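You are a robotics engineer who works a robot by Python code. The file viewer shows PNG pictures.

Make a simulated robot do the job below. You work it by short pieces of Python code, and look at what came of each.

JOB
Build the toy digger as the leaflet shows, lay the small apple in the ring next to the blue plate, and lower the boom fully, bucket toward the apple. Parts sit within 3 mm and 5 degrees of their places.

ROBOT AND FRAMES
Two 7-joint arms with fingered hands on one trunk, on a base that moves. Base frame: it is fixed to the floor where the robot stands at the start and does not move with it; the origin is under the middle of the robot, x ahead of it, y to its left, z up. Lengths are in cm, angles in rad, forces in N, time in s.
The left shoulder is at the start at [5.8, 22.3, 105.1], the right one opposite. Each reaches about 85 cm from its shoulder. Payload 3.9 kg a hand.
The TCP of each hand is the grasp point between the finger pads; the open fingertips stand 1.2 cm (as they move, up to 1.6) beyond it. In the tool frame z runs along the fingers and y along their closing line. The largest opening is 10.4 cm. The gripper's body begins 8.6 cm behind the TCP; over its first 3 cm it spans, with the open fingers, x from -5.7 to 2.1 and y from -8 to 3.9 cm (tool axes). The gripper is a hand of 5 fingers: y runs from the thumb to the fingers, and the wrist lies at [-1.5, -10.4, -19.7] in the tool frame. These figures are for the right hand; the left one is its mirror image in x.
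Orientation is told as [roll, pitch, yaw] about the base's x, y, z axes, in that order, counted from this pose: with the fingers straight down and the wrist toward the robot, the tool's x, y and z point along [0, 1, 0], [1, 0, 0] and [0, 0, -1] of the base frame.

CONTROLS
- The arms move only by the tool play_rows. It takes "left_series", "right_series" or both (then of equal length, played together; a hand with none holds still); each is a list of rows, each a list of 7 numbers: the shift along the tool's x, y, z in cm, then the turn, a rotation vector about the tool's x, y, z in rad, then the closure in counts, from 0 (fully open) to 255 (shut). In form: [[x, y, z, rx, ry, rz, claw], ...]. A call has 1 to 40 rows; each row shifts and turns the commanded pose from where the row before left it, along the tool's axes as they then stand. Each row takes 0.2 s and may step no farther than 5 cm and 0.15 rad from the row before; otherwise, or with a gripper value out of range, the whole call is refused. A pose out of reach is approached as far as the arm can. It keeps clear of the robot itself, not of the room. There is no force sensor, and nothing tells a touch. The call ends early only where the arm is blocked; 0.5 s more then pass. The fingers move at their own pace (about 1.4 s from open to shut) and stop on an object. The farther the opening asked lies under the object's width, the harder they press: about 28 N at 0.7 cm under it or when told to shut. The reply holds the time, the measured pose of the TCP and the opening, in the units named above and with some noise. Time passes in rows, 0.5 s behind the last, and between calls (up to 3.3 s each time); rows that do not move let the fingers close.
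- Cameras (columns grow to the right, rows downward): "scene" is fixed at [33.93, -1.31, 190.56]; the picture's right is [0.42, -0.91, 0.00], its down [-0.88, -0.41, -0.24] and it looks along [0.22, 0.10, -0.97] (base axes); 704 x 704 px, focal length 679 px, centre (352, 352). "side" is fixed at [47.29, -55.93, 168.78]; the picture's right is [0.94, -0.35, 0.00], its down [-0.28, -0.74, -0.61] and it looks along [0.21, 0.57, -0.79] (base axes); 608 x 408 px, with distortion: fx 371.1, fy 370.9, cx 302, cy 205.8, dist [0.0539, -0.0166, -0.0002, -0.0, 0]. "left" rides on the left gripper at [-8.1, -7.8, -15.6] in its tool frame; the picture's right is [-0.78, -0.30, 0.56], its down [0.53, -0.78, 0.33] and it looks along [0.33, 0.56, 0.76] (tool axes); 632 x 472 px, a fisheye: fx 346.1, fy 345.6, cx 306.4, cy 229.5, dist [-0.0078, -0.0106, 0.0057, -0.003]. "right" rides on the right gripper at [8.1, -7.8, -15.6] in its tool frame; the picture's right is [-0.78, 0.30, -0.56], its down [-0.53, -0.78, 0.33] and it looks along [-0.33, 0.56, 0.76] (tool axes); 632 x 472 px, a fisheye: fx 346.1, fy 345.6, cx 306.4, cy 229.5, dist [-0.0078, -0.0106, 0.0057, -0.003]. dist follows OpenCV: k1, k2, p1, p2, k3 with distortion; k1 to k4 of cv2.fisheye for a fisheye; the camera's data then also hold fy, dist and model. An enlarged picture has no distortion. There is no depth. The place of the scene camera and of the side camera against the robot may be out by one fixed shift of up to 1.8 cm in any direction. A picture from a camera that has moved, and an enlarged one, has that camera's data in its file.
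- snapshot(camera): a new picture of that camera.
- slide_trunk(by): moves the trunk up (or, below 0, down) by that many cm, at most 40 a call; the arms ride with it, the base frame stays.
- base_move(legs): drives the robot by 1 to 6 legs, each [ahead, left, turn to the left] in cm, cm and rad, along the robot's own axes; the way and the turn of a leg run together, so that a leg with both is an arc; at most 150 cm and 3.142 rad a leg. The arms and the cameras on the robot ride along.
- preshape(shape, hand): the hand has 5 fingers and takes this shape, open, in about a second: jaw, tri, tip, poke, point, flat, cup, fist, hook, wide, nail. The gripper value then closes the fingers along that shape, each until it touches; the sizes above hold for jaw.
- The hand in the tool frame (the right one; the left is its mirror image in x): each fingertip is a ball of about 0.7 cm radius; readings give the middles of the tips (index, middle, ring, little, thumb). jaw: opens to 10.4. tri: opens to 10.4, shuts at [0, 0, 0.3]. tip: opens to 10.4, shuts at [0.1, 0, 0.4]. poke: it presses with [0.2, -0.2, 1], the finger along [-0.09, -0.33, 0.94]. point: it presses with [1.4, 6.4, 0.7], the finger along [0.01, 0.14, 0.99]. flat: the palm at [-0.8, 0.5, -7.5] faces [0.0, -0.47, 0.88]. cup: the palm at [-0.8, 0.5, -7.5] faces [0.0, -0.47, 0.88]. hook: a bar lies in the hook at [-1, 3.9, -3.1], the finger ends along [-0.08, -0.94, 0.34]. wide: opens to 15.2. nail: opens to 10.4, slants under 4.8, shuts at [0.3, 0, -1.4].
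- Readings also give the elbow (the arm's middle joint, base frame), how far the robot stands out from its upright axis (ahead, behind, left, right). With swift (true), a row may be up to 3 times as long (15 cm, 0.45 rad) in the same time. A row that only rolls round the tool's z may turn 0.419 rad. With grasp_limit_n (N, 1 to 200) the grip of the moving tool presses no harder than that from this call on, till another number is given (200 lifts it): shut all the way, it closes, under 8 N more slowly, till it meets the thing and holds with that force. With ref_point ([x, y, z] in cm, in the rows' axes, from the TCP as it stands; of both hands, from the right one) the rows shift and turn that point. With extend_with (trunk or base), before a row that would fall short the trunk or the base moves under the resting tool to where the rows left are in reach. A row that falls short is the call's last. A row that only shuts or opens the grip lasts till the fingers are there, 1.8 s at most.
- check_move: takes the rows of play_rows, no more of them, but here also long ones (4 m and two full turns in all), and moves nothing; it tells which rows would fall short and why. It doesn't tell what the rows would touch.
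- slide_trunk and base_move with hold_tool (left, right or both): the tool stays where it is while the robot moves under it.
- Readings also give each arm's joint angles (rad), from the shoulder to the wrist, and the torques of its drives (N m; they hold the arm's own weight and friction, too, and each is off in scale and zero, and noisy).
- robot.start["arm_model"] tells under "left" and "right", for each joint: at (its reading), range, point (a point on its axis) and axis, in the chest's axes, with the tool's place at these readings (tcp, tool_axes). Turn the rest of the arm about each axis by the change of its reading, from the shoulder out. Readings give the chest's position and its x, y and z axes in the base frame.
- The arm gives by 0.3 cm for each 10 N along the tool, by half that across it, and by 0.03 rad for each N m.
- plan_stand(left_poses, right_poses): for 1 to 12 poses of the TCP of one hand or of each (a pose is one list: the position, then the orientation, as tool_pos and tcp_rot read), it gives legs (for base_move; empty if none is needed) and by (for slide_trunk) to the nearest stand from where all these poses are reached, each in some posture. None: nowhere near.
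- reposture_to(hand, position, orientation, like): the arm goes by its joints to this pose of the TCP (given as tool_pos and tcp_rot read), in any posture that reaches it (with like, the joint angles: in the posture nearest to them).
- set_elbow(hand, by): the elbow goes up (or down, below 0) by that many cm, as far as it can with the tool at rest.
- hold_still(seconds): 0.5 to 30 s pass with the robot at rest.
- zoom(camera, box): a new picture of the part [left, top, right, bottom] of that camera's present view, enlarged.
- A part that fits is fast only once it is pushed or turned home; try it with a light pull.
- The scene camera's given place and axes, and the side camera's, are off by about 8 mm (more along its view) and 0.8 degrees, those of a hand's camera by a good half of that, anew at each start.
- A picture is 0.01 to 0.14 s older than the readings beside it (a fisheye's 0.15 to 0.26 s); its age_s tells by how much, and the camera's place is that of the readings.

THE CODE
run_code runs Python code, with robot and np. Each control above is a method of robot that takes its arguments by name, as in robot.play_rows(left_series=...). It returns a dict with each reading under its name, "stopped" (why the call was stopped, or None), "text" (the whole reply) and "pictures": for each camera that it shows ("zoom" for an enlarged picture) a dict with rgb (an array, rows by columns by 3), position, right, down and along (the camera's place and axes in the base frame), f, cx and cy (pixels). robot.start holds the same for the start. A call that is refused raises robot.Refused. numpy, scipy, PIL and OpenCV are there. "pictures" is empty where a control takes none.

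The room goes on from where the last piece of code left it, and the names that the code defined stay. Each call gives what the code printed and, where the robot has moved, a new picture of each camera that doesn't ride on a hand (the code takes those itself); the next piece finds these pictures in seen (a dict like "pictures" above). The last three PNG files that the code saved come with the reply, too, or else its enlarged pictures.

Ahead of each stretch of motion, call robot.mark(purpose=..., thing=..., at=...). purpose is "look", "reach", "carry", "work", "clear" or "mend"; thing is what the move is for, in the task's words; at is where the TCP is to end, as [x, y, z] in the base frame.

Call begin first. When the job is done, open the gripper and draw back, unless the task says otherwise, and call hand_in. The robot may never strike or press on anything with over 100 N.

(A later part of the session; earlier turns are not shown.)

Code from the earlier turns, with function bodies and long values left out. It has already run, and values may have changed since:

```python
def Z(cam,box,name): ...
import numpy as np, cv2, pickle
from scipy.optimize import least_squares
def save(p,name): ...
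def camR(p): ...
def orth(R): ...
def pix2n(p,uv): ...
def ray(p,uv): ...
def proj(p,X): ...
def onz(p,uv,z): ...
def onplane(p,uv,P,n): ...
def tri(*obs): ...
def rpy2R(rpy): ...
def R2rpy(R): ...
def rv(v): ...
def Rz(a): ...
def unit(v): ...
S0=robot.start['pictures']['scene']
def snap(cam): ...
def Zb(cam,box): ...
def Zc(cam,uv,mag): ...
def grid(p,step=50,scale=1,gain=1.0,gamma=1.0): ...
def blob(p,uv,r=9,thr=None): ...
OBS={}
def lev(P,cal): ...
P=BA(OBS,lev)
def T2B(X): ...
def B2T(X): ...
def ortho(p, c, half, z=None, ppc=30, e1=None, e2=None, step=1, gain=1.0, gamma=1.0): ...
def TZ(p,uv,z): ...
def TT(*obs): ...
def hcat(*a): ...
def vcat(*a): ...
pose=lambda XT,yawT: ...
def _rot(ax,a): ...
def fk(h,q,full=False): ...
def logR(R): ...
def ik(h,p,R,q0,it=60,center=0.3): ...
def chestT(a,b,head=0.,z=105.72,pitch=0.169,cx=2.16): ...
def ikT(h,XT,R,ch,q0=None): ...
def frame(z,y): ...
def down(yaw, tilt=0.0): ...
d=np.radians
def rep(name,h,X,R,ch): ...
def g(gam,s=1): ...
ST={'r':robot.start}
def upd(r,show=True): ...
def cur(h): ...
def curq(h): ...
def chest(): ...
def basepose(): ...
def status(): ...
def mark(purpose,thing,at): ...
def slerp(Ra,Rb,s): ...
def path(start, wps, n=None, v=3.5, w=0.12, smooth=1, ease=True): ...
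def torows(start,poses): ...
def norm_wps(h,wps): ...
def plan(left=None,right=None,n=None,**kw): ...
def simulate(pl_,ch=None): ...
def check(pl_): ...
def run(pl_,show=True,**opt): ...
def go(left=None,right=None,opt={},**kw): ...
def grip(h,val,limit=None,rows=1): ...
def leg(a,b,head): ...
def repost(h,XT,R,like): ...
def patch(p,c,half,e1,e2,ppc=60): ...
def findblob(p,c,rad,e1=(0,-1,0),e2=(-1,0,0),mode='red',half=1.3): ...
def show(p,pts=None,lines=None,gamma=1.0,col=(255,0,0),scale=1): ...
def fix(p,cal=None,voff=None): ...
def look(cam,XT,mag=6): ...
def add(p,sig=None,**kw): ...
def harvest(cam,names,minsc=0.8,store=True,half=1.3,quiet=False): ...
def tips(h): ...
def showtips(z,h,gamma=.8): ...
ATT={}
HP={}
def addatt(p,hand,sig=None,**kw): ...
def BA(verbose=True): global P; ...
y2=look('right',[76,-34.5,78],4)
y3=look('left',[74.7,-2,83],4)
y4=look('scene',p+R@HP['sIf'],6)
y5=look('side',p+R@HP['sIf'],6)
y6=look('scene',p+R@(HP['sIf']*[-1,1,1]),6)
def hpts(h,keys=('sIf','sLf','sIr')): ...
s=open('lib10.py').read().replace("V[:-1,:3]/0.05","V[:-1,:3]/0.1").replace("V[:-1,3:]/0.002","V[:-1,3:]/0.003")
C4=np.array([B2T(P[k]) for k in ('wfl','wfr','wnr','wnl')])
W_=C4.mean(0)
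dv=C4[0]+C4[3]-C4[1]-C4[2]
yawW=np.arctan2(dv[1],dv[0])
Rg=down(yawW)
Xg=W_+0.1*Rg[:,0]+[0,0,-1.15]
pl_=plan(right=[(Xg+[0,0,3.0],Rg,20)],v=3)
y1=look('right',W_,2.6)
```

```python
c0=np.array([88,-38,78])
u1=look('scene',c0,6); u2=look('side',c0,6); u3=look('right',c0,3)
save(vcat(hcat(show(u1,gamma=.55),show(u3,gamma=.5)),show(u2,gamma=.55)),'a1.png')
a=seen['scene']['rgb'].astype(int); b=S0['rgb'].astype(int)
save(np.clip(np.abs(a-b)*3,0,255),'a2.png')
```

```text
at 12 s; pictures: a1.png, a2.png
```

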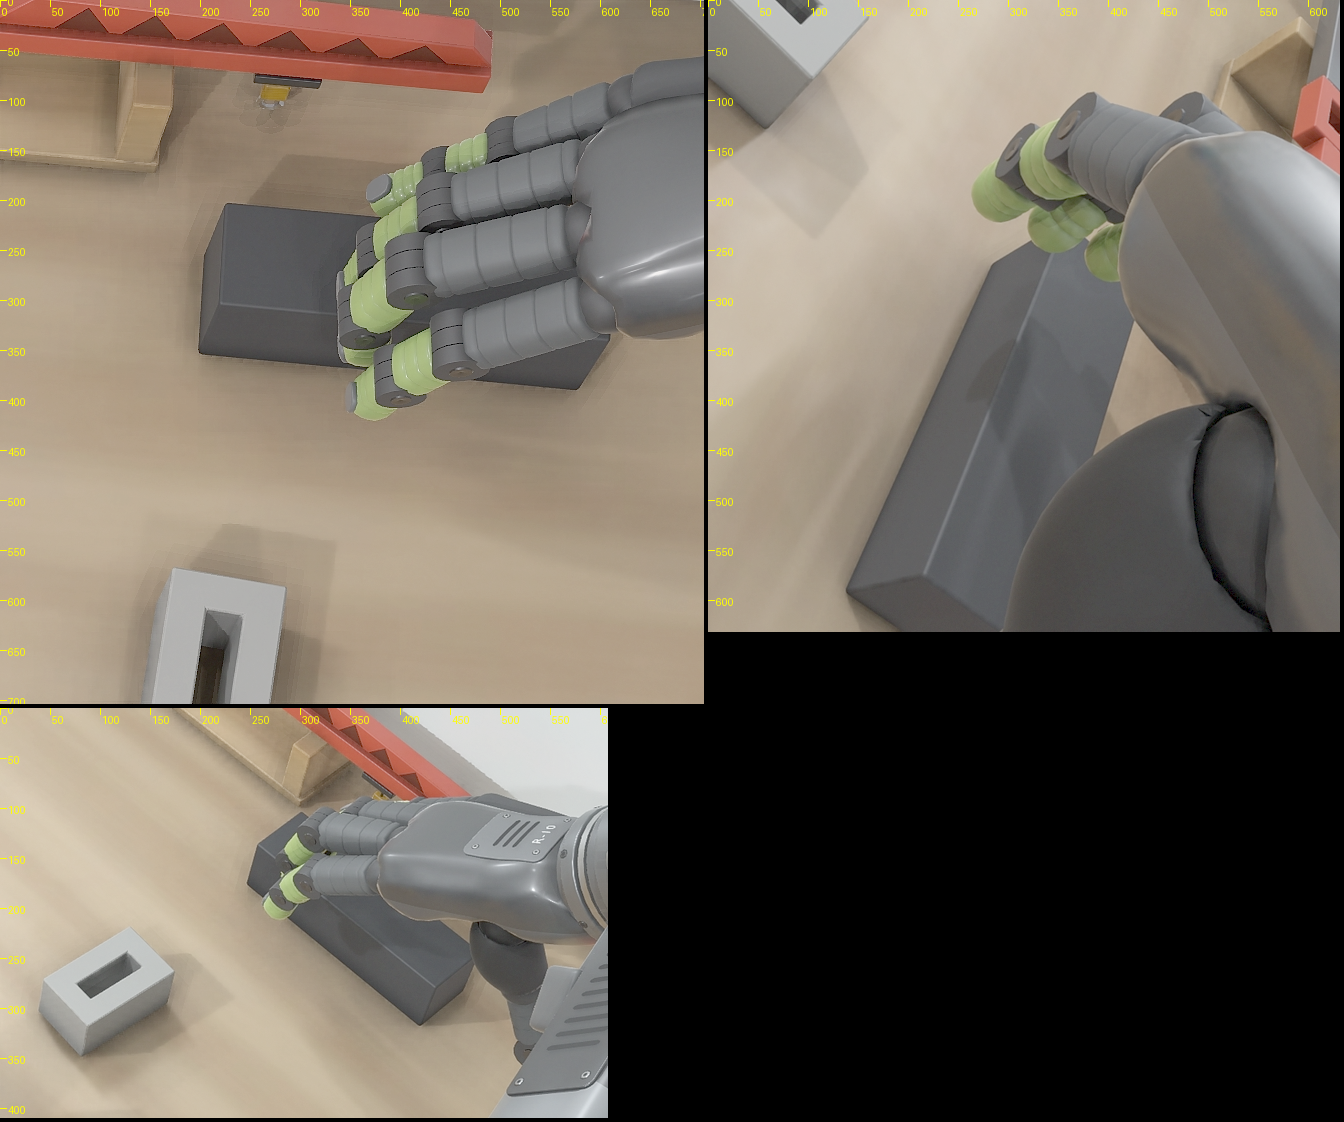

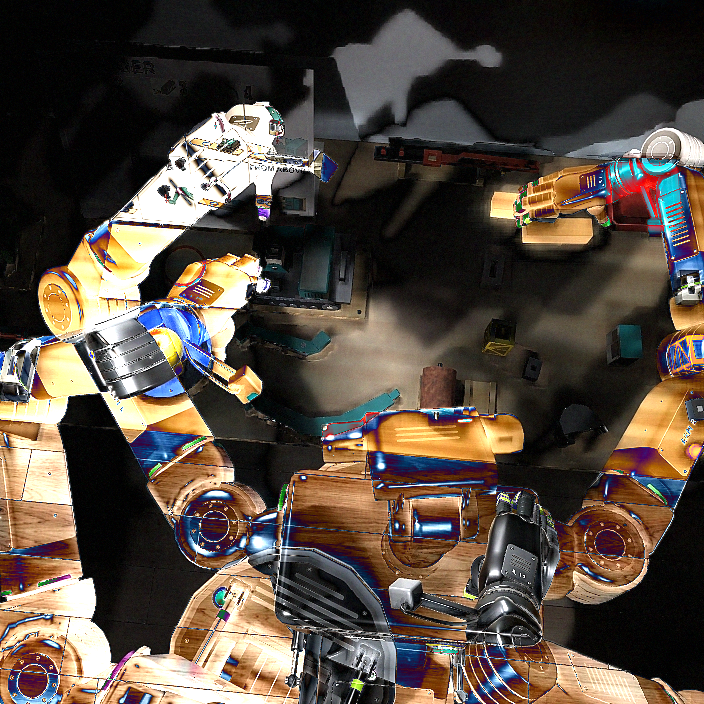

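```python
lib11=r'''
def fitpose(obs,X0,R0_,prior=None,planar=False,verbose=True):
    # obs: (picture, model point, pixel); table frame
    F={id(p):fix(p) for p,_,_ in obs}
    def pose(x): return X0+x[:3], rv(x[3:])@R0_
    def res(x):
        X,R=pose(x); r=[]
        for p,m,uv in obs:
            q=F[id(p)]; Xw=T2B(X+R@np.array(m,float)); n=pix2n(q,uv)[0]; dv=(Xw-q['position'])@camR(q)
            e=dv-n*(dv@n); r+=list(e/p.get('s_cm',0.05))
        if planar: r+=list(x[3:5]/1e-4)
        if prior is not None: r+=list(x/prior)
        return np.array(r)
    s=least_squares(res,np.zeros(6),loss='soft_l1',f_scale=2); X,R=pose(s.x)
    if verbose:
        e=res(s.x)[:3*len(obs)].reshape(-1,3); print('resid cm',[ (p['cam'],round(float(np.linalg.norm(a))*p.get('s_cm',0.05),2)) for (p,_,_),a in zip(obs,e)])
        print('sd',np.sqrt(np.diag(np.linalg.pinv(s.jac.T@s.jac))))
    return X,R
def boxedges(lo,hi):
    E=[]
    for ax in range(3):
        o=[i for i in range(3) if i!=ax]
        for u in (lo[o[0]],hi[o[0]]):
            for v in (lo[o[1]],hi[o[1]]):
                A_=np.zeros(3); A_[o]=u,v; B_=A_.copy(); A_[ax]=lo[ax]; B_[ax]=hi[ax]; E.append((A_,B_))
    return E
def tf(E,X,R): return [(X+R@a,X+R@b) for a,b in E]
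'''
open('lib11.py','w').write(lib11); exec(lib11)
for k in ('wfl','wfr','wnr','wnl','wbl','wbr'): pass
# model of the counterweight: x toward the wall side as it lay, y along, z up, origin at the bottom middle
w2,l2,hh=1.66,5.76,3.3
obs=[(u1,(w2,l2,hh),(226,203)),(u1,(-w2,l2,hh),(219,305)),(u1,(-w2,l2,0),(198,353)),(u1,(-w2,-l2,0),(578,389)),
(u2,(w2,l2,hh),(302,104)),(u2,(-w2,l2,hh),(257,139)),(u2,(-w2,l2,0),(247,177)),(u2,(-w2,-l2,0),(420,317)),(u2,(-w2,-l2,hh),(434,281)),
(u3,(-w2,l2,0),(283,265)),(u3,(-w2,-l2,0),(138,591)),(u3,(-w2,-l2,hh),(217,574))]
Xw,Rw=fitpose(obs,np.array([90,-40,75.5]),np.eye(3),planar=True); print(Xw,np.degrees(logR(Rw)))
for sub in (obs[:9],obs[9:]):
    X_,R_=fitpose(sub,Xw,Rw,planar=True,prior=np.array([9,9,9,1,1,1])); print(X_,np.degrees(logR(R_)))
yawW=np.pi/2+logR(Rw)[2]; Rg=down(yawW); Xg=Xw+0.1*Rg[:,0]+[0,0,2.1]
pl_=plan(right=[(Xg+[0,0,3.3],Rg,20),(Xg,Rg,20,2.0)],v=2.5); simulate(pl_); check(pl_)
```

```text
resid cm [('scene', 0.06), ('scene', 0.03), ('scene', 0.05), ('scene', 0.07), ('side', 0.1), ('side', 0.06), ('side', 0.04), ('side', 0.13), ('side', 0.1), ('right', 0.61), ('right', 0.73), ('right', 0.62)]
sd [0.036 0.02  0.055 0.    0.    0.004]
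[ 90.446 -39.699  75.255] [ 0.    -0.    -1.016]
resid cm [('scene', 0.03), ('scene', 0.02), ('scene', 0.03), ('scene', 0.06), ('side', 0.03), ('side', 0.1), ('side', 0.03), ('side', 0.07), ('side', 0.08)]
sd [0.043 0.019 0.066 0.    0.    0.004]
[ 90.413 -39.673  75.374] [-0.    -0.    -1.048]
resid cm [('right', 0.01), ('right', 0.03), ('right', 0.04)]
sd [0.077 0.092 0.15  0.    0.    0.006]
[ 89.758 -40.27   75.372] [ 0.    -0.    -0.889]
sim right 8 rows err 0.00 margin 0.45 [ 1.5   0.38 -1.15  0.58  1.81 -1.45 -1.44] elbow [ 62. -53.  98.]
every row is in reach
right fingertips at the last pose, as now bent (base frame): [[95.4, 1.3, 78.2], [97.0, 2.0, 78.1], [98.4, 2.6, 78.5], [100.2, 2.8, 80.6], [101.0, -12.7, 78.1]]
at 12 s; pictures: scene, side
```

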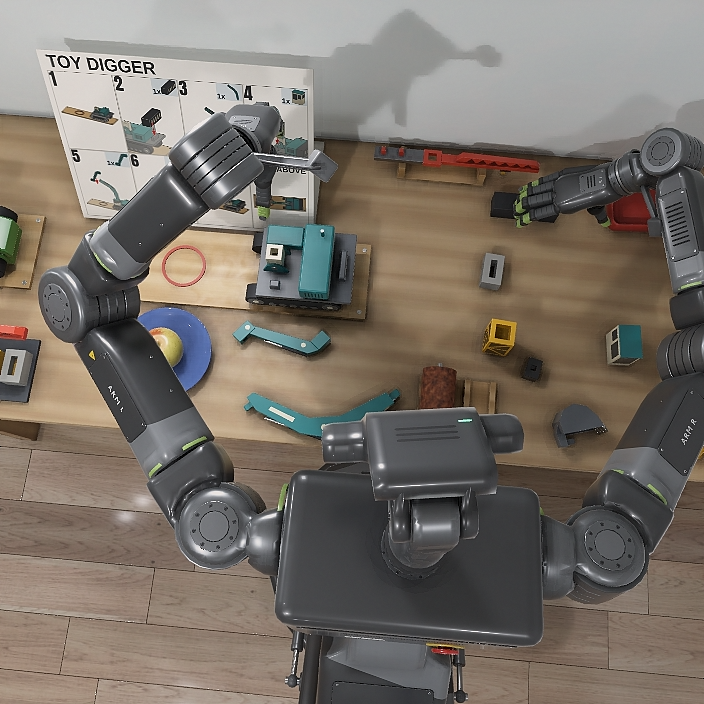

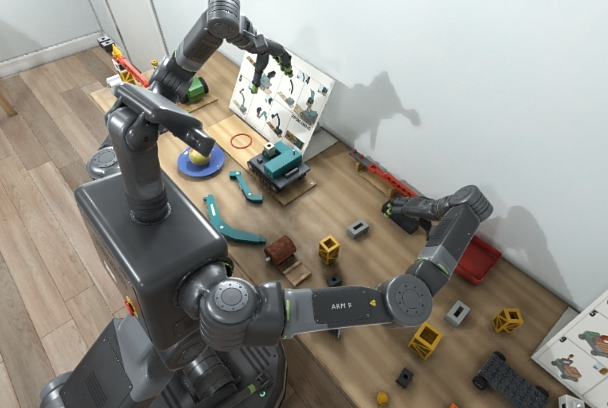

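```python
E=boxedges([-w2,-l2,0],[w2,l2,hh]); pts_=[B2T(P[k]) for k in ('gfl','gfr','gnr','gnl','yfl','yfr','ynr','ynl')]
u4=look('right',Xw,2.6); u5=look('right',[78,-34,78],3); u6=look('scene',Xw,6); u7=look('side',Xw,6)
print(u4['age_s'],u6['age_s'],robot.snapshot(camera='right')['text'])
save(vcat(hcat(show(u4,pts_,tf(E,Xw,Rw),gamma=.55),show(u5,pts_,gamma=.7)),hcat(show(u6,pts_+hpts('right'),tf(E,Xw,Rw),gamma=.55),show(u7,pts_+hpts('right'),tf(E,Xw,Rw),gamma=.55))),'a1.png')
```

```text
0.244 0.034 taken
at 12 s; pictures: a1.png
```

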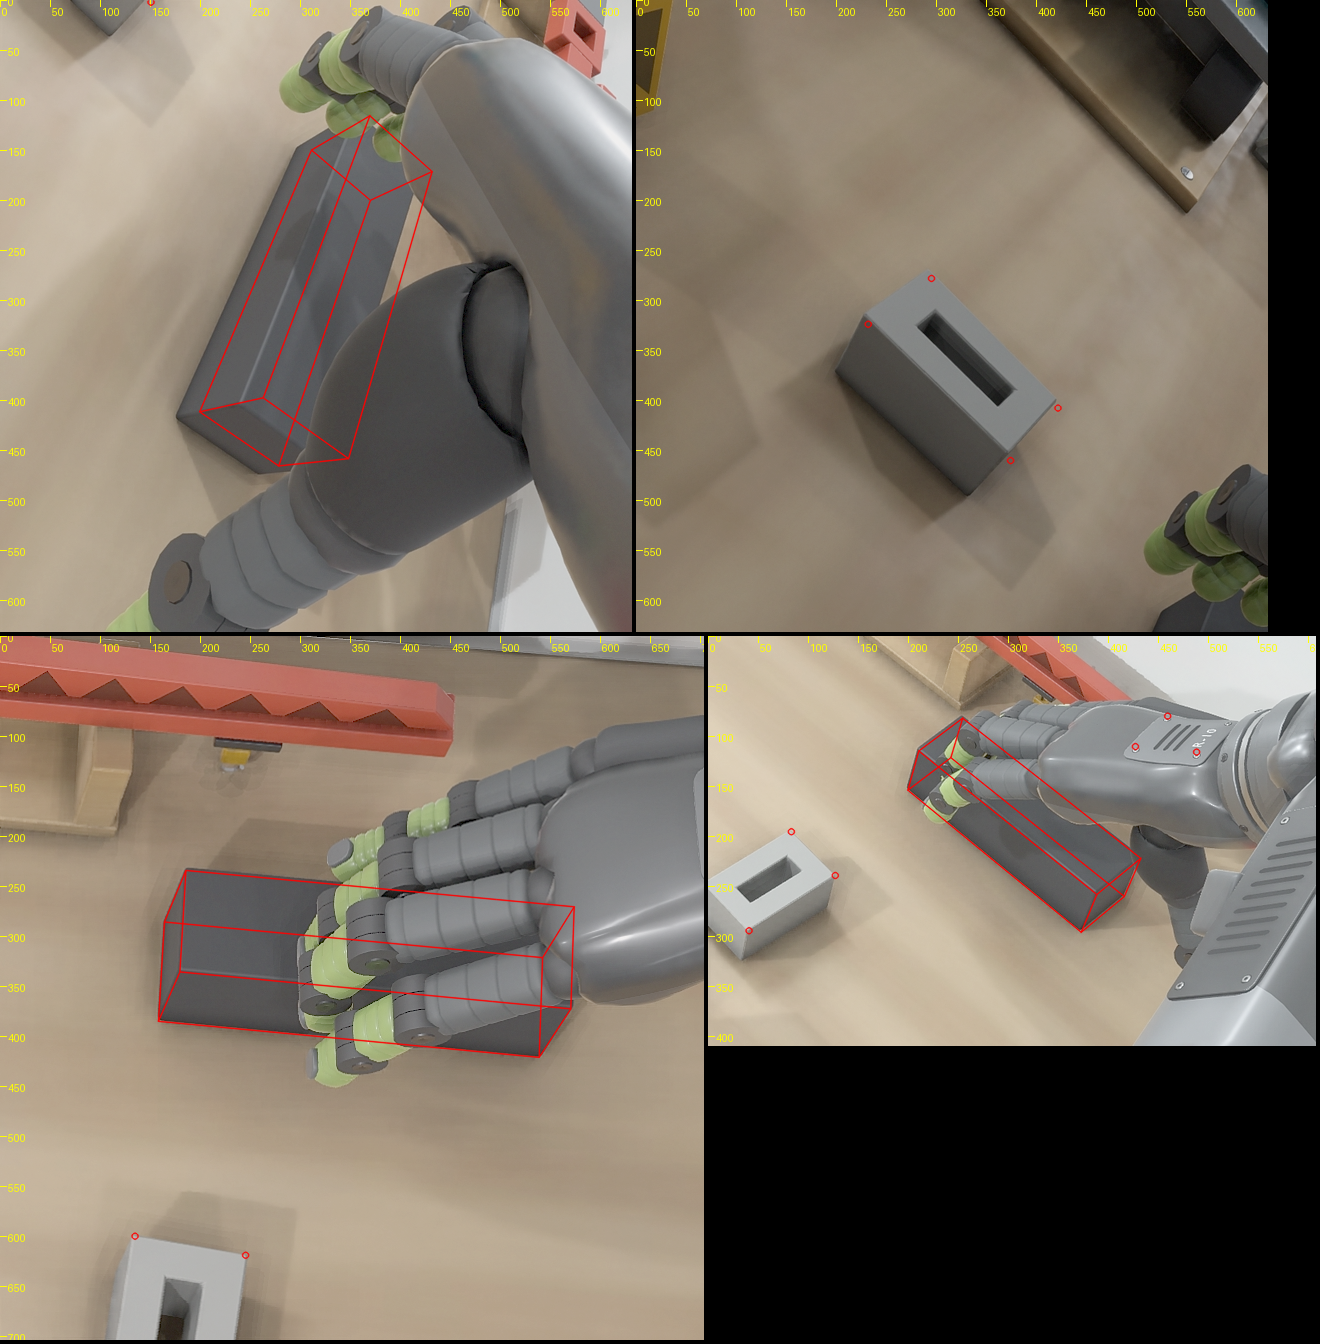

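```python
v1=look('scene',[96,-33,78],6); v2=look('side',[96,-33,78],6); v3=look('left',[96,-33,78],6)
save(vcat(hcat(show(v1,gamma=.8),show(v3,gamma=.8)),show(v2,gamma=.8,scale=2)),'a1.png')
```

```text
at 12 s; pictures: a1.png
```

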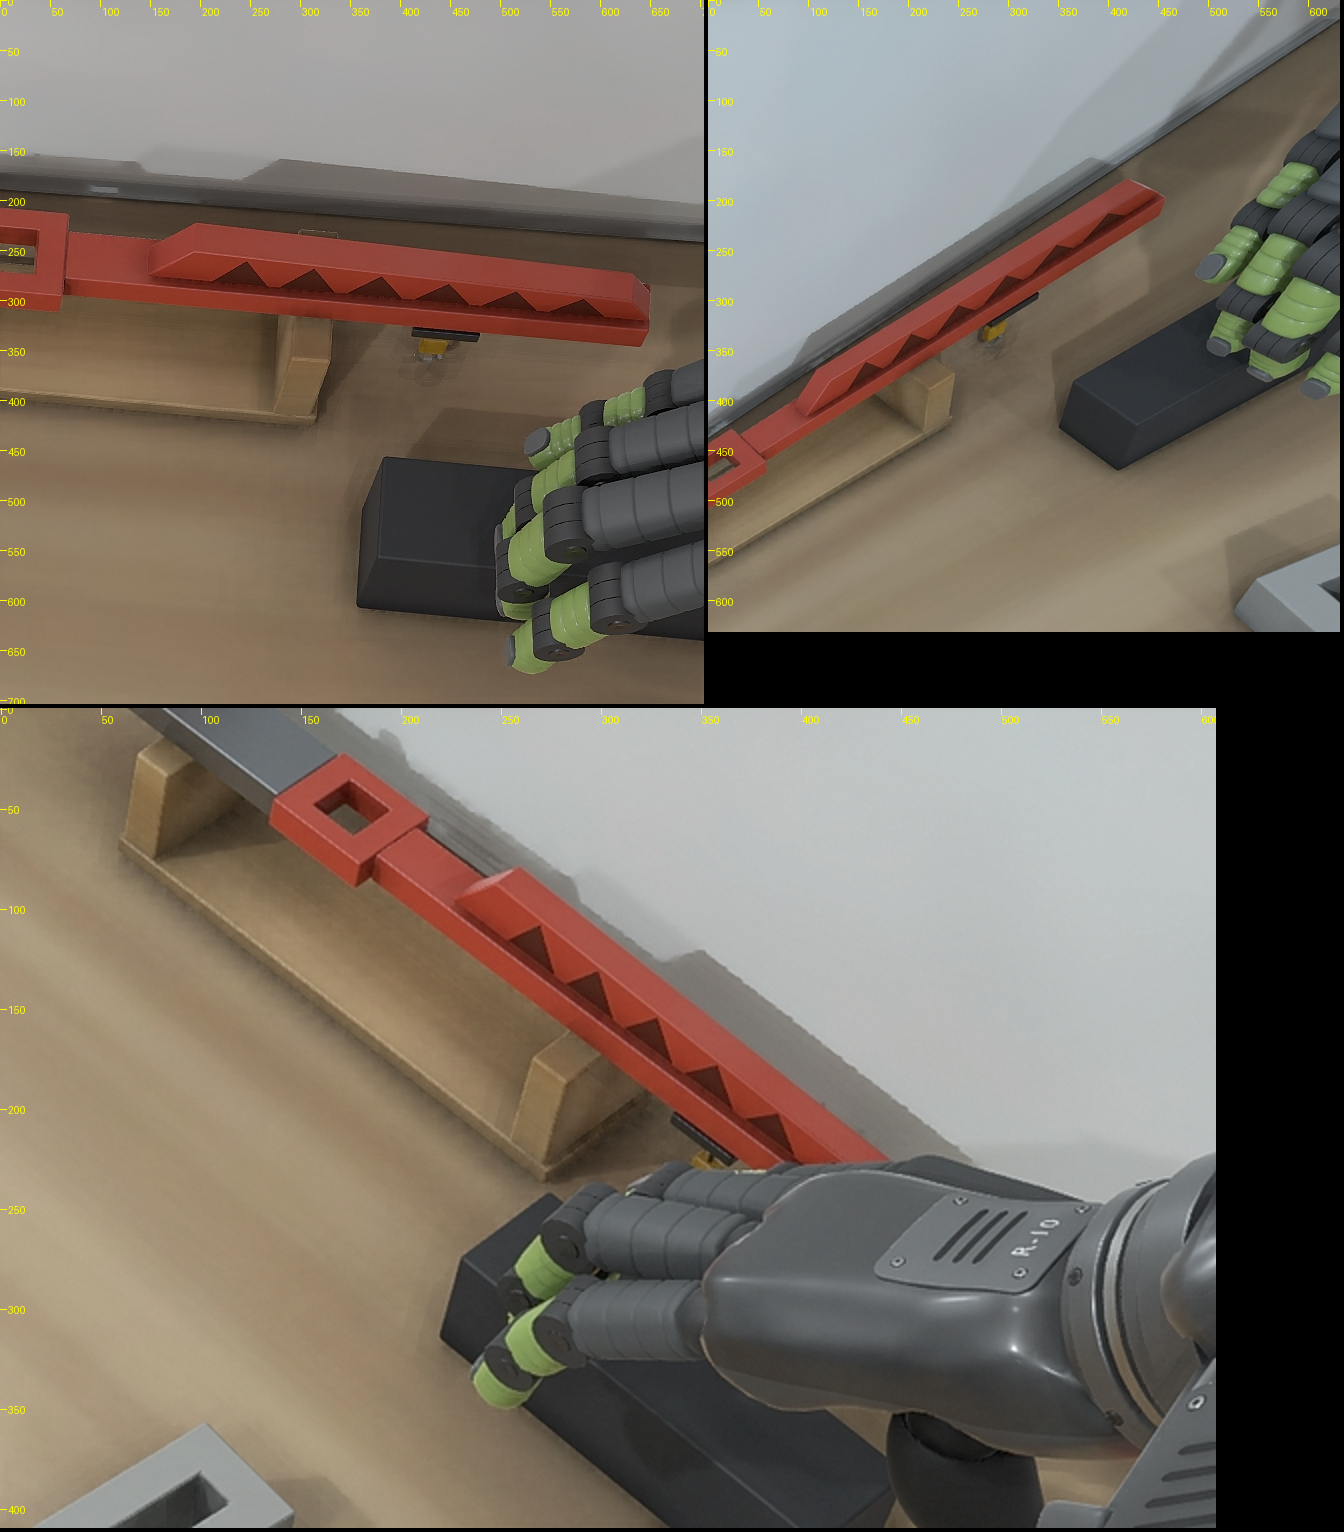

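```python
print('post top near right',TT((v1,(329,361)),(v3,(245,372)),(v2,(282,187))))
print('post top near left',TT((v1,(292,358)),(v3,(221,386)),(v2,(266,175))))
print('plate corner',TT((v1,(316,419)),(v3,(243,418)),(v2,(274,231))))
print('jib end near top',TT((v1,(647,325)),(v3,(456,200))))
print('jib hub near right top',TT((v1,(62,296)),(v3,(58,459)),(v2,(180,78))))
print('jib ridge near',TT((v1,(194,252)),(v3,(112,381)),(v2,(244,91))))
```

```text
post top near right (array([ 94.719, -32.092,  79.579]), array([0.056, 0.084, 0.081]))
post top near left (array([ 94.709, -31.013,  79.625]), array([0.089, 0.123, 0.101]))
plate corner (array([ 94.687, -32.326,  76.112]), array([0.045, 0.041, 0.028]))
jib end near top (array([ 95.862, -41.173,  80.838]), array([0.121, 0.121]))
jib hub near right top (array([ 95.614, -23.963,  80.609]), array([0.102, 0.091, 0.05 ]))
jib ridge near (array([ 96.671, -27.482,  81.849]), array([0.074, 0.237, 0.241]))
at 12 s; pictures: none, as the robot has not moved
```

```python
Xw=np.array([90.42,-39.68,75.4])
Rg=down(yawW,d(-10)); Xg=Xw+Rw@[-0.2,0,2.3]; print(Rg)
mark('reach','counterweight',Xg)
pl_=plan(right=[(Xg+[0,0,2.6],Rg,30)],n=6); simulate(pl_); run(pl_)
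print(ST['r']['right_fingertips'])
u4=look('right',Xw,2.6); u5=look('left',Xw,6); u6=look('scene',Xw,6); u7=look('side',Xw,6)
save(vcat(hcat(show(u4,pts_,tf(E,Xw,Rw),gamma=.55),show(u5,pts_,tf(E,Xw,Rw),gamma=.7)),hcat(show(u6,pts_+hpts('right'),tf(E,Xw,Rw),gamma=.55),show(u7,pts_+hpts('right'),tf(E,Xw,Rw),gamma=.55))),'a1.png')
```

```text
[[-0.985  0.018  0.174]
 [ 0.017  1.    -0.003]
 [-0.174  0.    -0.985]]
sim right 6 rows err 0.00 margin 0.47 [ 1.46  0.56 -1.13  0.96  1.77 -1.3  -1.32] elbow [ 59. -58.  98.]
t 13.3 base [ 25.121 -20.625   0.009] chest [ 27.265 -20.486 105.61 ]
  left [ 75.859   1.008 110.11 ] y [ 1.     0.002 -0.002] z [-0.002 -0.    -1.   ] open 10.36 q [ 1.81  0.7  -0.79  1.8   1.2  -2.01  0.85]
  right [ 90.175 -39.77   80.33 ] y [0.019 1.    0.   ] z [ 0.178 -0.003 -0.984] open 13.36 q [ 1.45  0.57 -1.11  1.    1.75 -1.3  -1.3 ]
  miss right [-0.045 -0.093  0.03 ] [-0.    -0.004 -0.002]
[[0.58, 7.43, -0.58], [-1.07, 7.51, -0.6], [-2.71, 7.57, -0.95], [-4.43, 7.06, -3.13], [0.01, -7.52, -0.74]]
at 13 s; pictures: scene, side, a1.png
```

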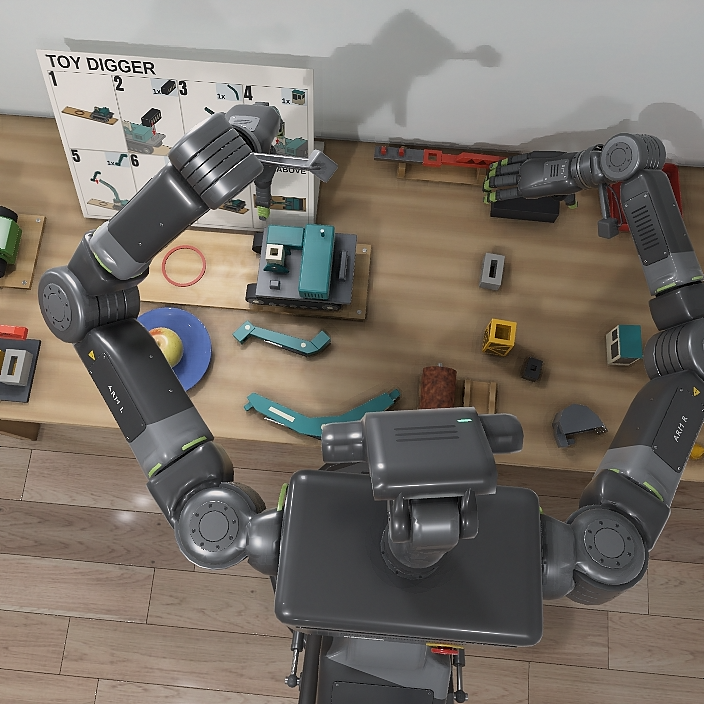

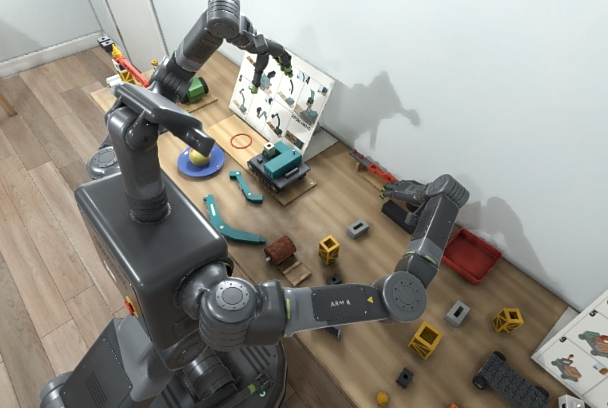

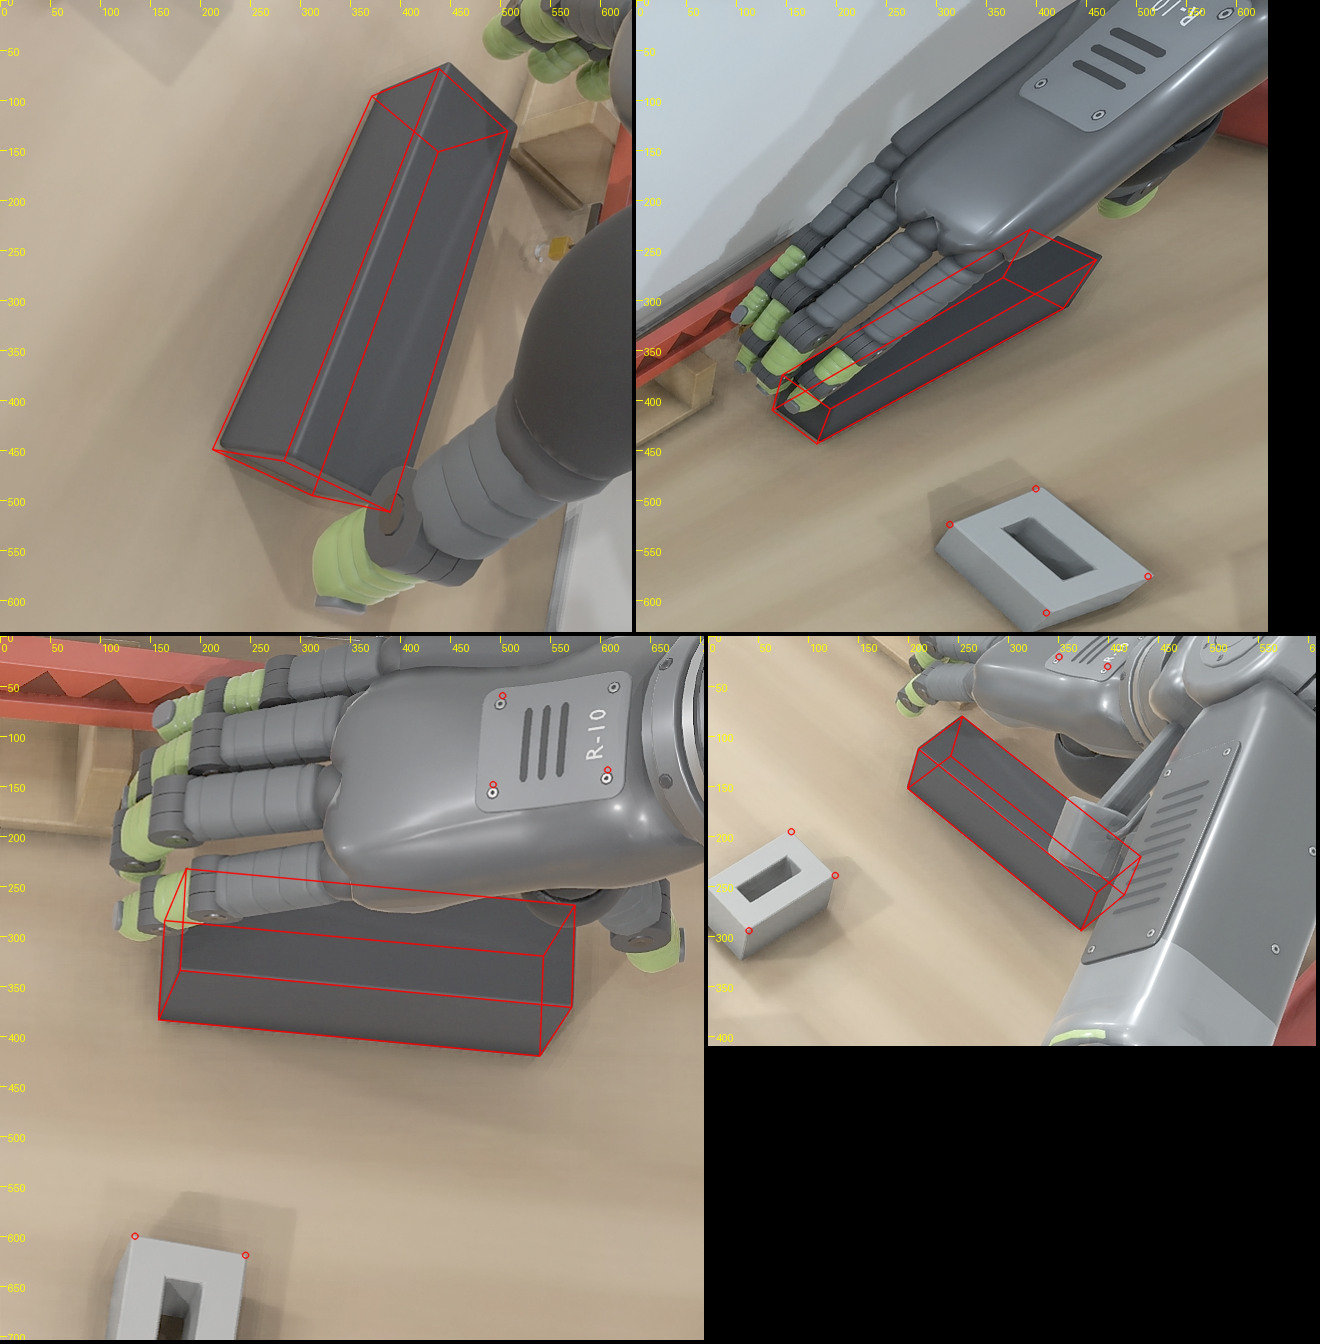

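```python
addatt(u6,'right',sIf=(492.5,157),sLf=(501,68),sIr=(607,142)); addatt(u5,'right',sIf=(462.5,115),sLf=(405,84),sIr=(589,14),sig=3)
addatt(u7,'right',sIf=(348,24),sIr=(397,34),sig=1.5)
Xg2=Xg+[0.18,0.05,0]
go(right=[(Xg2,Rg,30)],n=4)
grip('right',77,limit=200)
u4=look('right',Xw,2.6); u5=look('left',Xw,6); u6=look('scene',Xw,6); u7=look('side',Xw,6)
save(vcat(hcat(show(u4,None,tf(E,Xw,Rw),gamma=.55),show(u5,None,tf(E,Xw,Rw),gamma=.7)),hcat(show(u6,hpts('right'),tf(E,Xw,Rw),gamma=.55),show(u7,hpts('right'),tf(E,Xw,Rw),gamma=.55))),'a1.png'); status()
```

```text
t 14.5 base [ 25.121 -20.625   0.009] chest [ 27.262 -20.496 105.61 ]
  left [ 75.846   1.002 110.11 ] y [ 1.     0.002 -0.002] z [-0.002 -0.    -1.   ] open 10.36 q [ 1.81  0.7  -0.79  1.8   1.2  -2.01  0.85]
  right [ 90.323 -39.686  77.64 ] y [ 0.012  1.    -0.   ] z [ 0.175 -0.002 -0.985] open 13.42 q [ 1.41  0.54 -1.1   0.94  1.74 -1.28 -1.36]
  miss right [-0.077 -0.06  -0.06 ] [-0.    -0.001  0.005]
grip right open 12.08 [[0.57, 6.47, -0.12], [-1.12, 6.27, 0.05], [-2.69, 6.02, 0.05], [-4.31, 5.69, -1.98], [0.17, -6.83, -0.49]]
t 15.4 base [ 25.125 -20.615   0.009] chest [ 27.269 -20.477 105.61 ]
  left [ 75.869   1.036 110.09 ] y [ 1.     0.002 -0.003] z [-0.003 -0.    -1.   ] open 10.36 q [ 1.81  0.7  -0.79  1.8   1.2  -2.01  0.85]
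  right [ 90.382 -39.559  77.69 ] y [0.01  1.    0.004] z [ 0.177  0.002 -0.984] open 12.08 q [ 1.41  0.54 -1.1   0.94  1.75 -1.28 -1.36]
at 15 s; pictures: scene, side, a1.png
```

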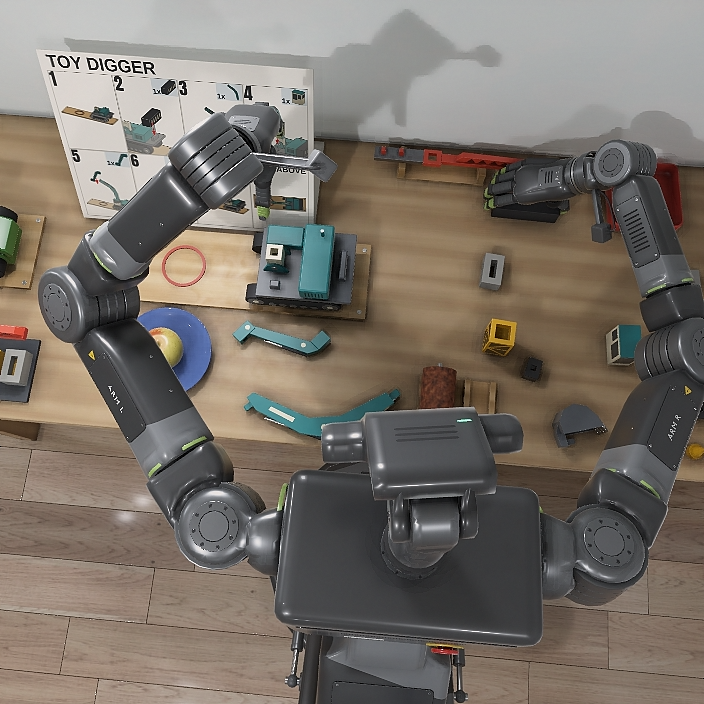

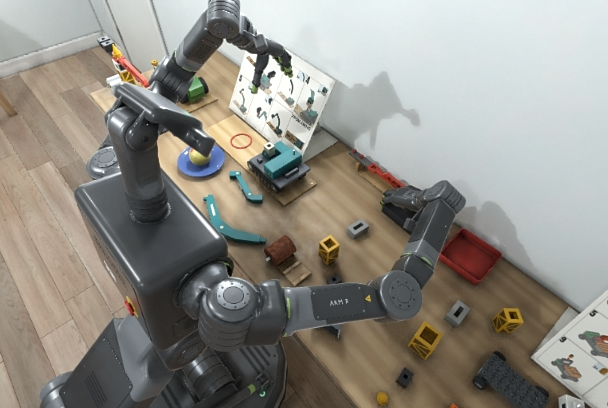

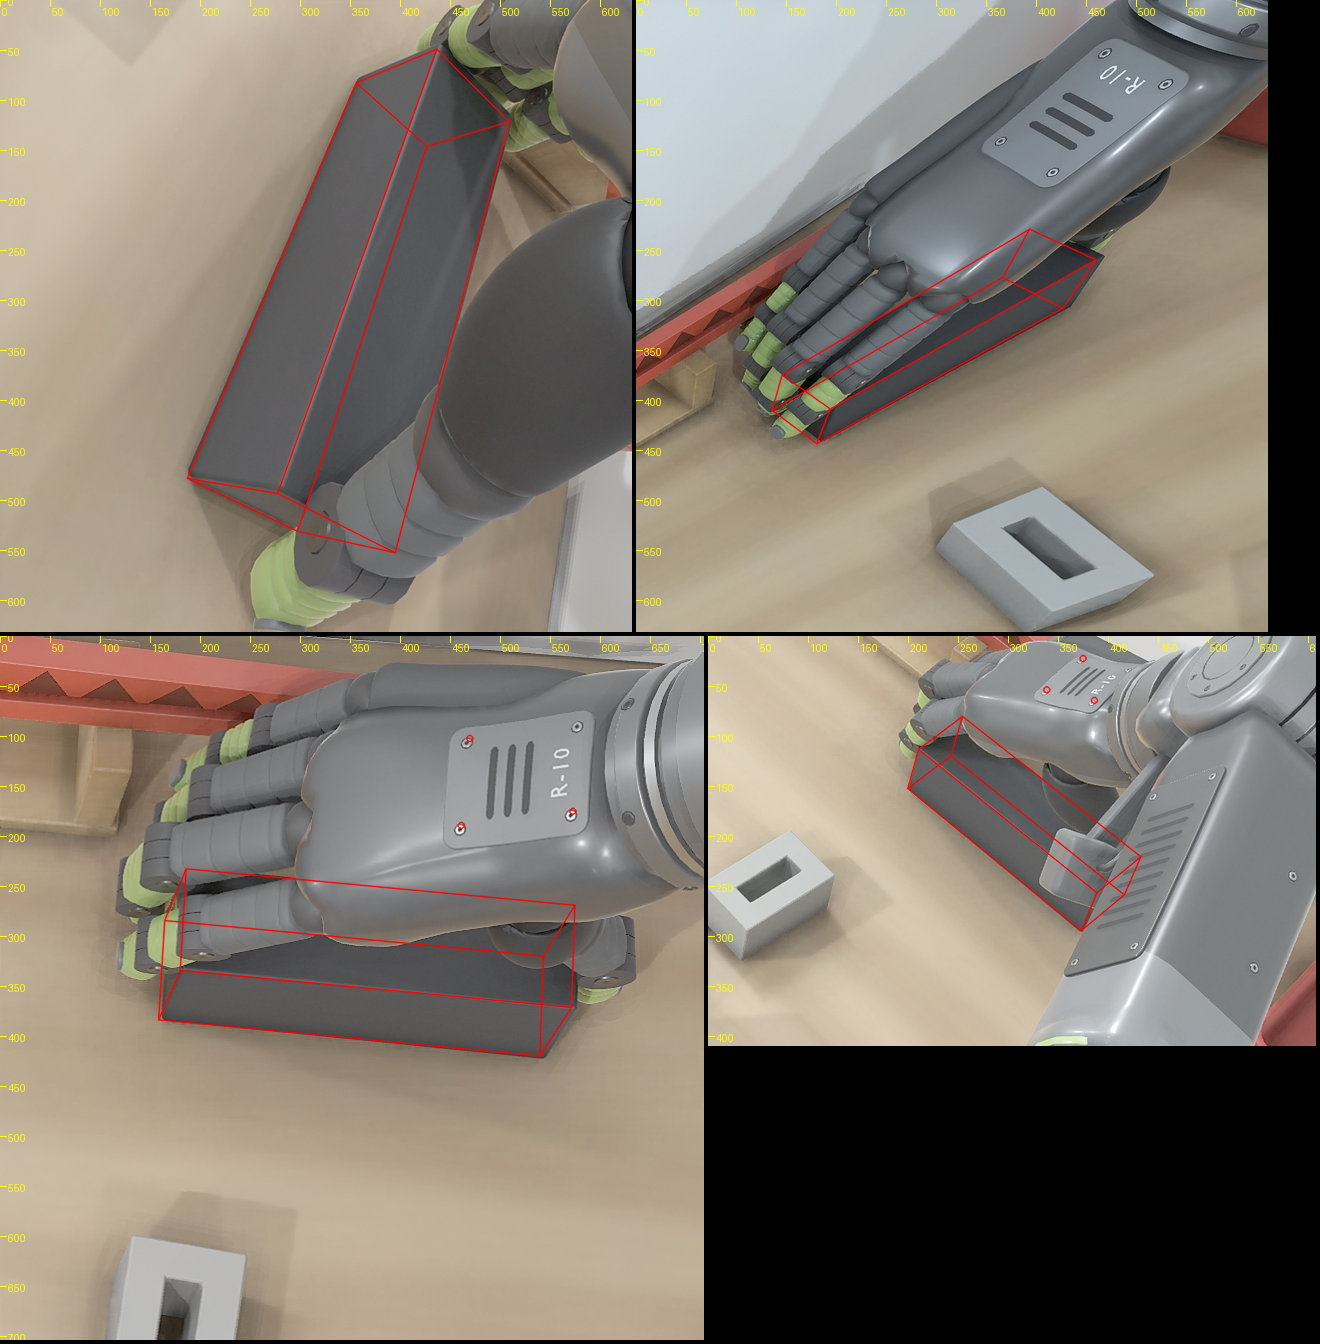

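```python
mark('carry','counterweight',[74.3,-8.45,84.2])
p,R=cur('right')
go(right=[(p+[-0.3,0,4],R,None,1.5),(p+[-3,0,14],R)],v=3)
u4=look('right',cur('right')[0],2.4); save(show(u4,None,tf(E,Xw+cur('right')[0]-p,Rw),gamma=.55),'a1.png')
def bv(F,U,L=0): return np.array([F,L,U],float)
GL_b=(bv(6.7,14.9,-0.55),frame(bv(0,0,1),bv(np.sin(d(26)),-np.cos(d(26)))))
GR_b=(bv(0.55,6.6),frame(bv(np.cos(d(20)),-np.sin(d(20))),bv(0,0,-1)))
RF=np.array([[0,1,0],[-1,0,0],[0,0,1.]]).T   # part axes F,L,U when built
def at(X,R,G): return X+R@G[0],R@G[1]
Xb0=np.array([53.4,-18.1,76.35]); th=d(43); Rb0=np.array([[np.cos(th),np.sin(th),0],[0,0,-1],[-np.sin(th),np.cos(th),0]]).T
Xb1=np.array([74.25,2.85,86.25])
for B in [(8,-10,0),(10,-8,0),(10,-14,0),(5,-10,0),(12,-8,-0.2),(12,-8,0.2)]:
    ch=chestT(*B); print(B)
    rep('cwplace','right',[74.3,-8.3,84],down(0,d(-10)),ch); rep('boompick','left',*at(Xb0,Rb0,GL_b),ch); rep('boomins','right',*at(Xb1,RF,GR_b),ch); rep('cabpick','right',[65.3,-56.5,80.8],down(d(-2.5),d(15)),ch)
```

```text
t 17.5 base [ 25.125 -20.615   0.009] chest [ 27.262 -20.496 105.63 ]
  left [ 75.85    1.012 110.12 ] y [ 1.     0.002 -0.002] z [-0.002 -0.    -1.   ] open 10.36 q [ 1.81  0.7  -0.79  1.8   1.2  -2.01  0.85]
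  right [ 87.39  -39.509  91.59 ] y [0.01 1.   0.  ] z [ 0.175 -0.002 -0.985] open 11.25 q [ 1.61  0.64 -1.09  1.16  1.8  -1.44 -1.11]
  miss right [ 0.008  0.05  -0.1  ] [-0.004  0.002  0.   ]
(8, -10, 0)
cwplace    right err 0.00 margin 0.43 [ 1.66  0.03 -1.47  1.07  0.82 -1.41  1.01] elbow [ 47. -31. 103.]
boompick   left  err 0.00 margin 0.17 [ 1.23  0.72 -1.38  2.35  0.6  -1.47  1.18] elbow [37. 33. 93.]
boomins    right err 0.00 margin 0.58 [ 1.25  0.18 -0.95  1.27  1.02 -0.57  1.26] elbow [ 43. -36.  91.]
cabpick    right err 0.00 margin 1.01 [ 0.97  1.2  -0.7   1.39  1.47 -0.99  0.14] elbow [ 24. -62.  97.]
(10, -8, 0)
cwplace    right err 0.00 margin 0.53 [ 1.67  0.13 -1.51  1.24  0.84 -1.45  1.08] elbow [ 49. -33. 103.]
boompick   left  err 0.00 margin 0.13 [ 1.28  0.65 -1.47  2.38  0.57 -1.53  1.29] elbow [40. 33. 93.]
boomins    right err 0.00 margin 0.62 [ 1.16  0.22 -0.86  1.41  0.95 -0.65  1.27] elbow [ 44. -36.  88.]
cabpick    right err 0.00 margin 1.04 [ 0.91  1.27 -0.67  1.4   1.54 -0.97  0.09] elbow [ 24. -61.  98.]
(10, -14, 0)
cwplace    right err 0.00 margin 0.34 [ 1.68 -0.06 -1.51  1.05  0.84 -1.44  1.08] elbow [ 48. -32. 103.]
boompick   left  err 0.00 margin 0.06 [ 1.12  0.88 -1.28  2.45  0.59 -1.44  1.11] elbow [35. 32. 93.]
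boomins    right err 0.00 margin 0.52 [ 1.25  0.12 -1.01  1.3   0.85 -0.57  1.44] elbow [ 45. -38.  91.]
cabpick    right err 0.00 margin 0.93 [ 0.92  1.26 -0.71  1.59  1.4  -0.95  0.33] elbow [ 25. -67.  98.]
(5, -10, 0)
cwplace    right err 0.00 margin 0.35 [ 1.64 -0.05 -1.4   0.86  0.78 -1.35  0.88] elbow [ 43. -29. 102.]
boompick   left  err 0.00 margin 0.26 [ 1.23  0.71 -1.34  2.25  0.63 -1.42  1.1 ] elbow [34. 32. 93.]
boomins    right err 0.00 margin 0.53 [ 1.31  0.13 -0.98  1.09  1.2  -0.52  1.08] elbow [ 41. -35.  93.]
cabpick    right err 0.00 margin 0.97 [ 1.07  1.09 -0.71  1.25  1.42 -1.04  0.09] elbow [ 25. -61.  96.]
(12, -8, -0.2)
cwplace    right err 0.00 margin 0.26 [ 1.67 -0.14 -1.51  1.07  0.84 -1.39  1.  ] elbow [ 46. -31. 103.]
boompick   left  err 4.78 margin 0.00 [ 1.17  0.86 -1.43  2.51  0.48 -1.65  1.43] elbow [46. 32. 93.]
boomins    right err 0.00 margin 0.45 [ 1.31  0.05 -1.13  1.26  1.11 -0.51  1.27] elbow [ 43. -37.  92.]
cabpick    right err 0.00 margin 0.92 [ 1.13  0.97 -0.77  1.32  1.4  -1.09  0.07] elbow [ 25. -60.  95.]
(12, -8, 0.2)
cwplace    right err 0.00 margin 0.47 [ 1.72  0.46 -1.59  1.58  0.89 -1.54  1.28] elbow [ 54. -35. 104.]
boompick   left  err 0.00 margin 0.22 [ 1.33  0.44 -1.53  2.29  0.6  -1.49  1.23] elbow [38. 33. 93.]
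boomins    right err 0.00 margin 0.79 [ 0.97  0.46 -0.68  1.72  0.78 -0.75  1.46] elbow [ 47. -37.  86.]
cabpick    right err 0.00 margin 0.79 [ 0.97  1.77 -1.15  1.58  2.03 -0.59 -0.05] elbow [ 26. -61. 109.]
at 17 s; pictures: scene, side, a1.png
```

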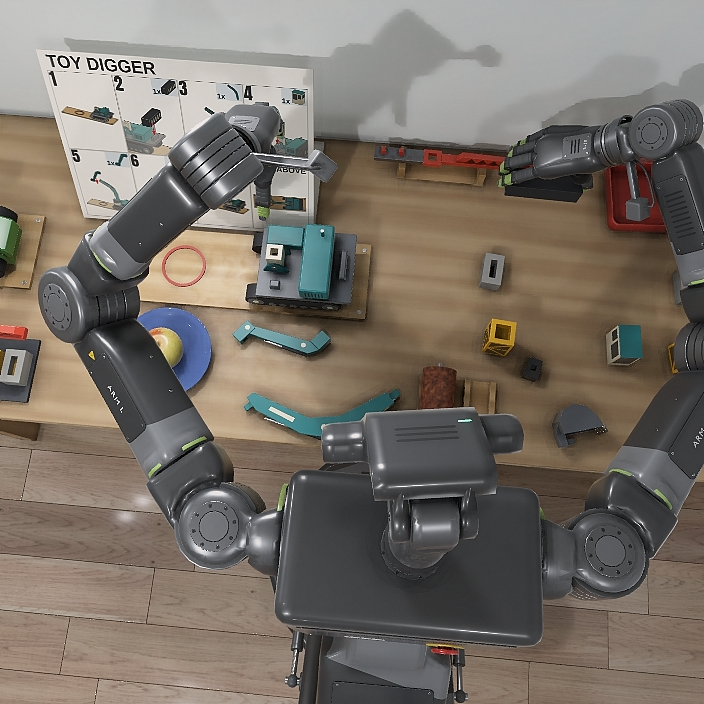

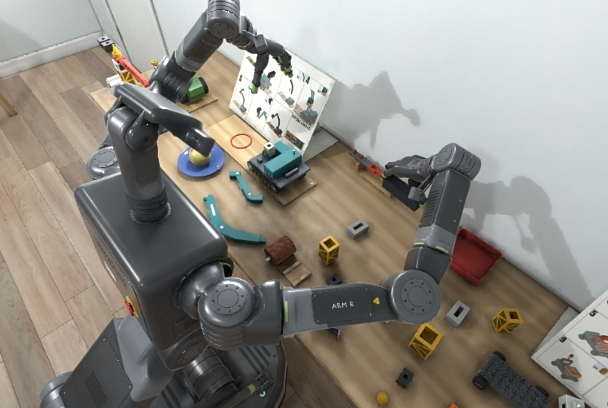

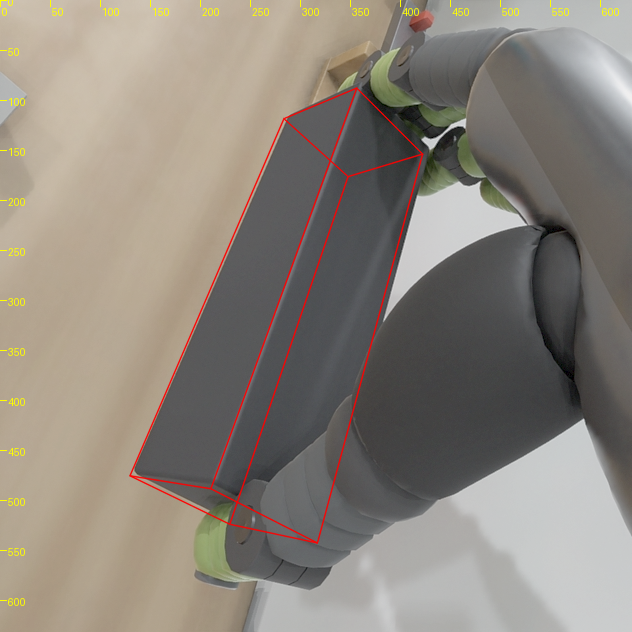

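```python
import time
from scipy.optimize import minimize
def handover_opt(B,GA,hA,qA_,GB,hB,qBs,X0,R0_,cen,zmin=92,amin=None,ch=None,reg=0.0):
    ch=ch or chestT(*B); st={'A':np.array(qA_),'B':np.array(qBs[0])}
    def cost(x,v=False):
        R=rv(x[3:])@R0_; C=X0+x[:3]*20; X=C-R@cen
        qa,ea,ma,ela=ikT(hA,*at(X,R,GA),ch,st['A']); qb,eb,mb,elb=ikT(hB,*at(X,R,GB),ch,st['B'])
        if ea<0.01: st['A']=qa
        if eb<0.01: st['B']=qb
        c=ea+eb+0.15*np.sum((qa-qA_)**2)+sum(0.15*np.sum((qb-q)**2) for q in qBs)+6*max(0,0.55-ma)**2+6*max(0,0.55-mb)**2+0.1*max(0,zmin-C[2])**2+reg*np.sum(x**2)
        c+=2*max(0,0.5+qa[5])**2+2*max(0,0.5+qb[5])**2
        if amin: c+=0.1*max(0,amin-C[0])**2
        if v: print('C',C,'F',R[:,0],'L',R[:,1],'U',R[:,2]); print(hA,qa.round(2),round(ma,2),ela.round(0),hB,qb.round(2),round(mb,2),elb.round(0),'cost',c); return X,R
        return c
    s=minimize(cost,np.zeros(6),method='Powell',options=dict(maxfev=260,xtol=0.03,ftol=0.01))
    return cost(s.x,True)
B=(9,-8,0.15); ch=chestT(*B)
qLp=ikT('left',*at(Xb0,Rb0,GL_b),ch)[0]; qRi=ikT('right',*at(Xb1,RF,GR_b),ch)[0]; qRc=ikT('right',[74.3,-8.3,88],down(0,d(-10)),ch)[0]
t=time.time()
Rh0=np.array([[0,0,-1],[0,-1,0],[-1,0,0.]]).T
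Xh,Rh=handover_opt(B,GL_b,'left',qLp,GR_b,'right',[qRc,qRi],np.array([55,-4,98.]),Rh0,bv(4,11),zmin=96,amin=50)
print(time.time()-t)
```

```text
C [64.077 -0.502 97.752] F [ 0.236  0.481 -0.844] L [-0.453 -0.714 -0.533] U [-0.86   0.508  0.05 ]
left [ 1.52  0.59 -1.07  1.43  1.87 -1.28  0.86] 0.73 [ 37.  36. 100.] right [ 1.36  0.65 -0.88  2.01  0.78 -1.04  0.36] 0.5 [ 46. -44.  96.] cost 0.9110398817748095
3.190309524536133
at 17 s; pictures: none, as the robot has not moved
```

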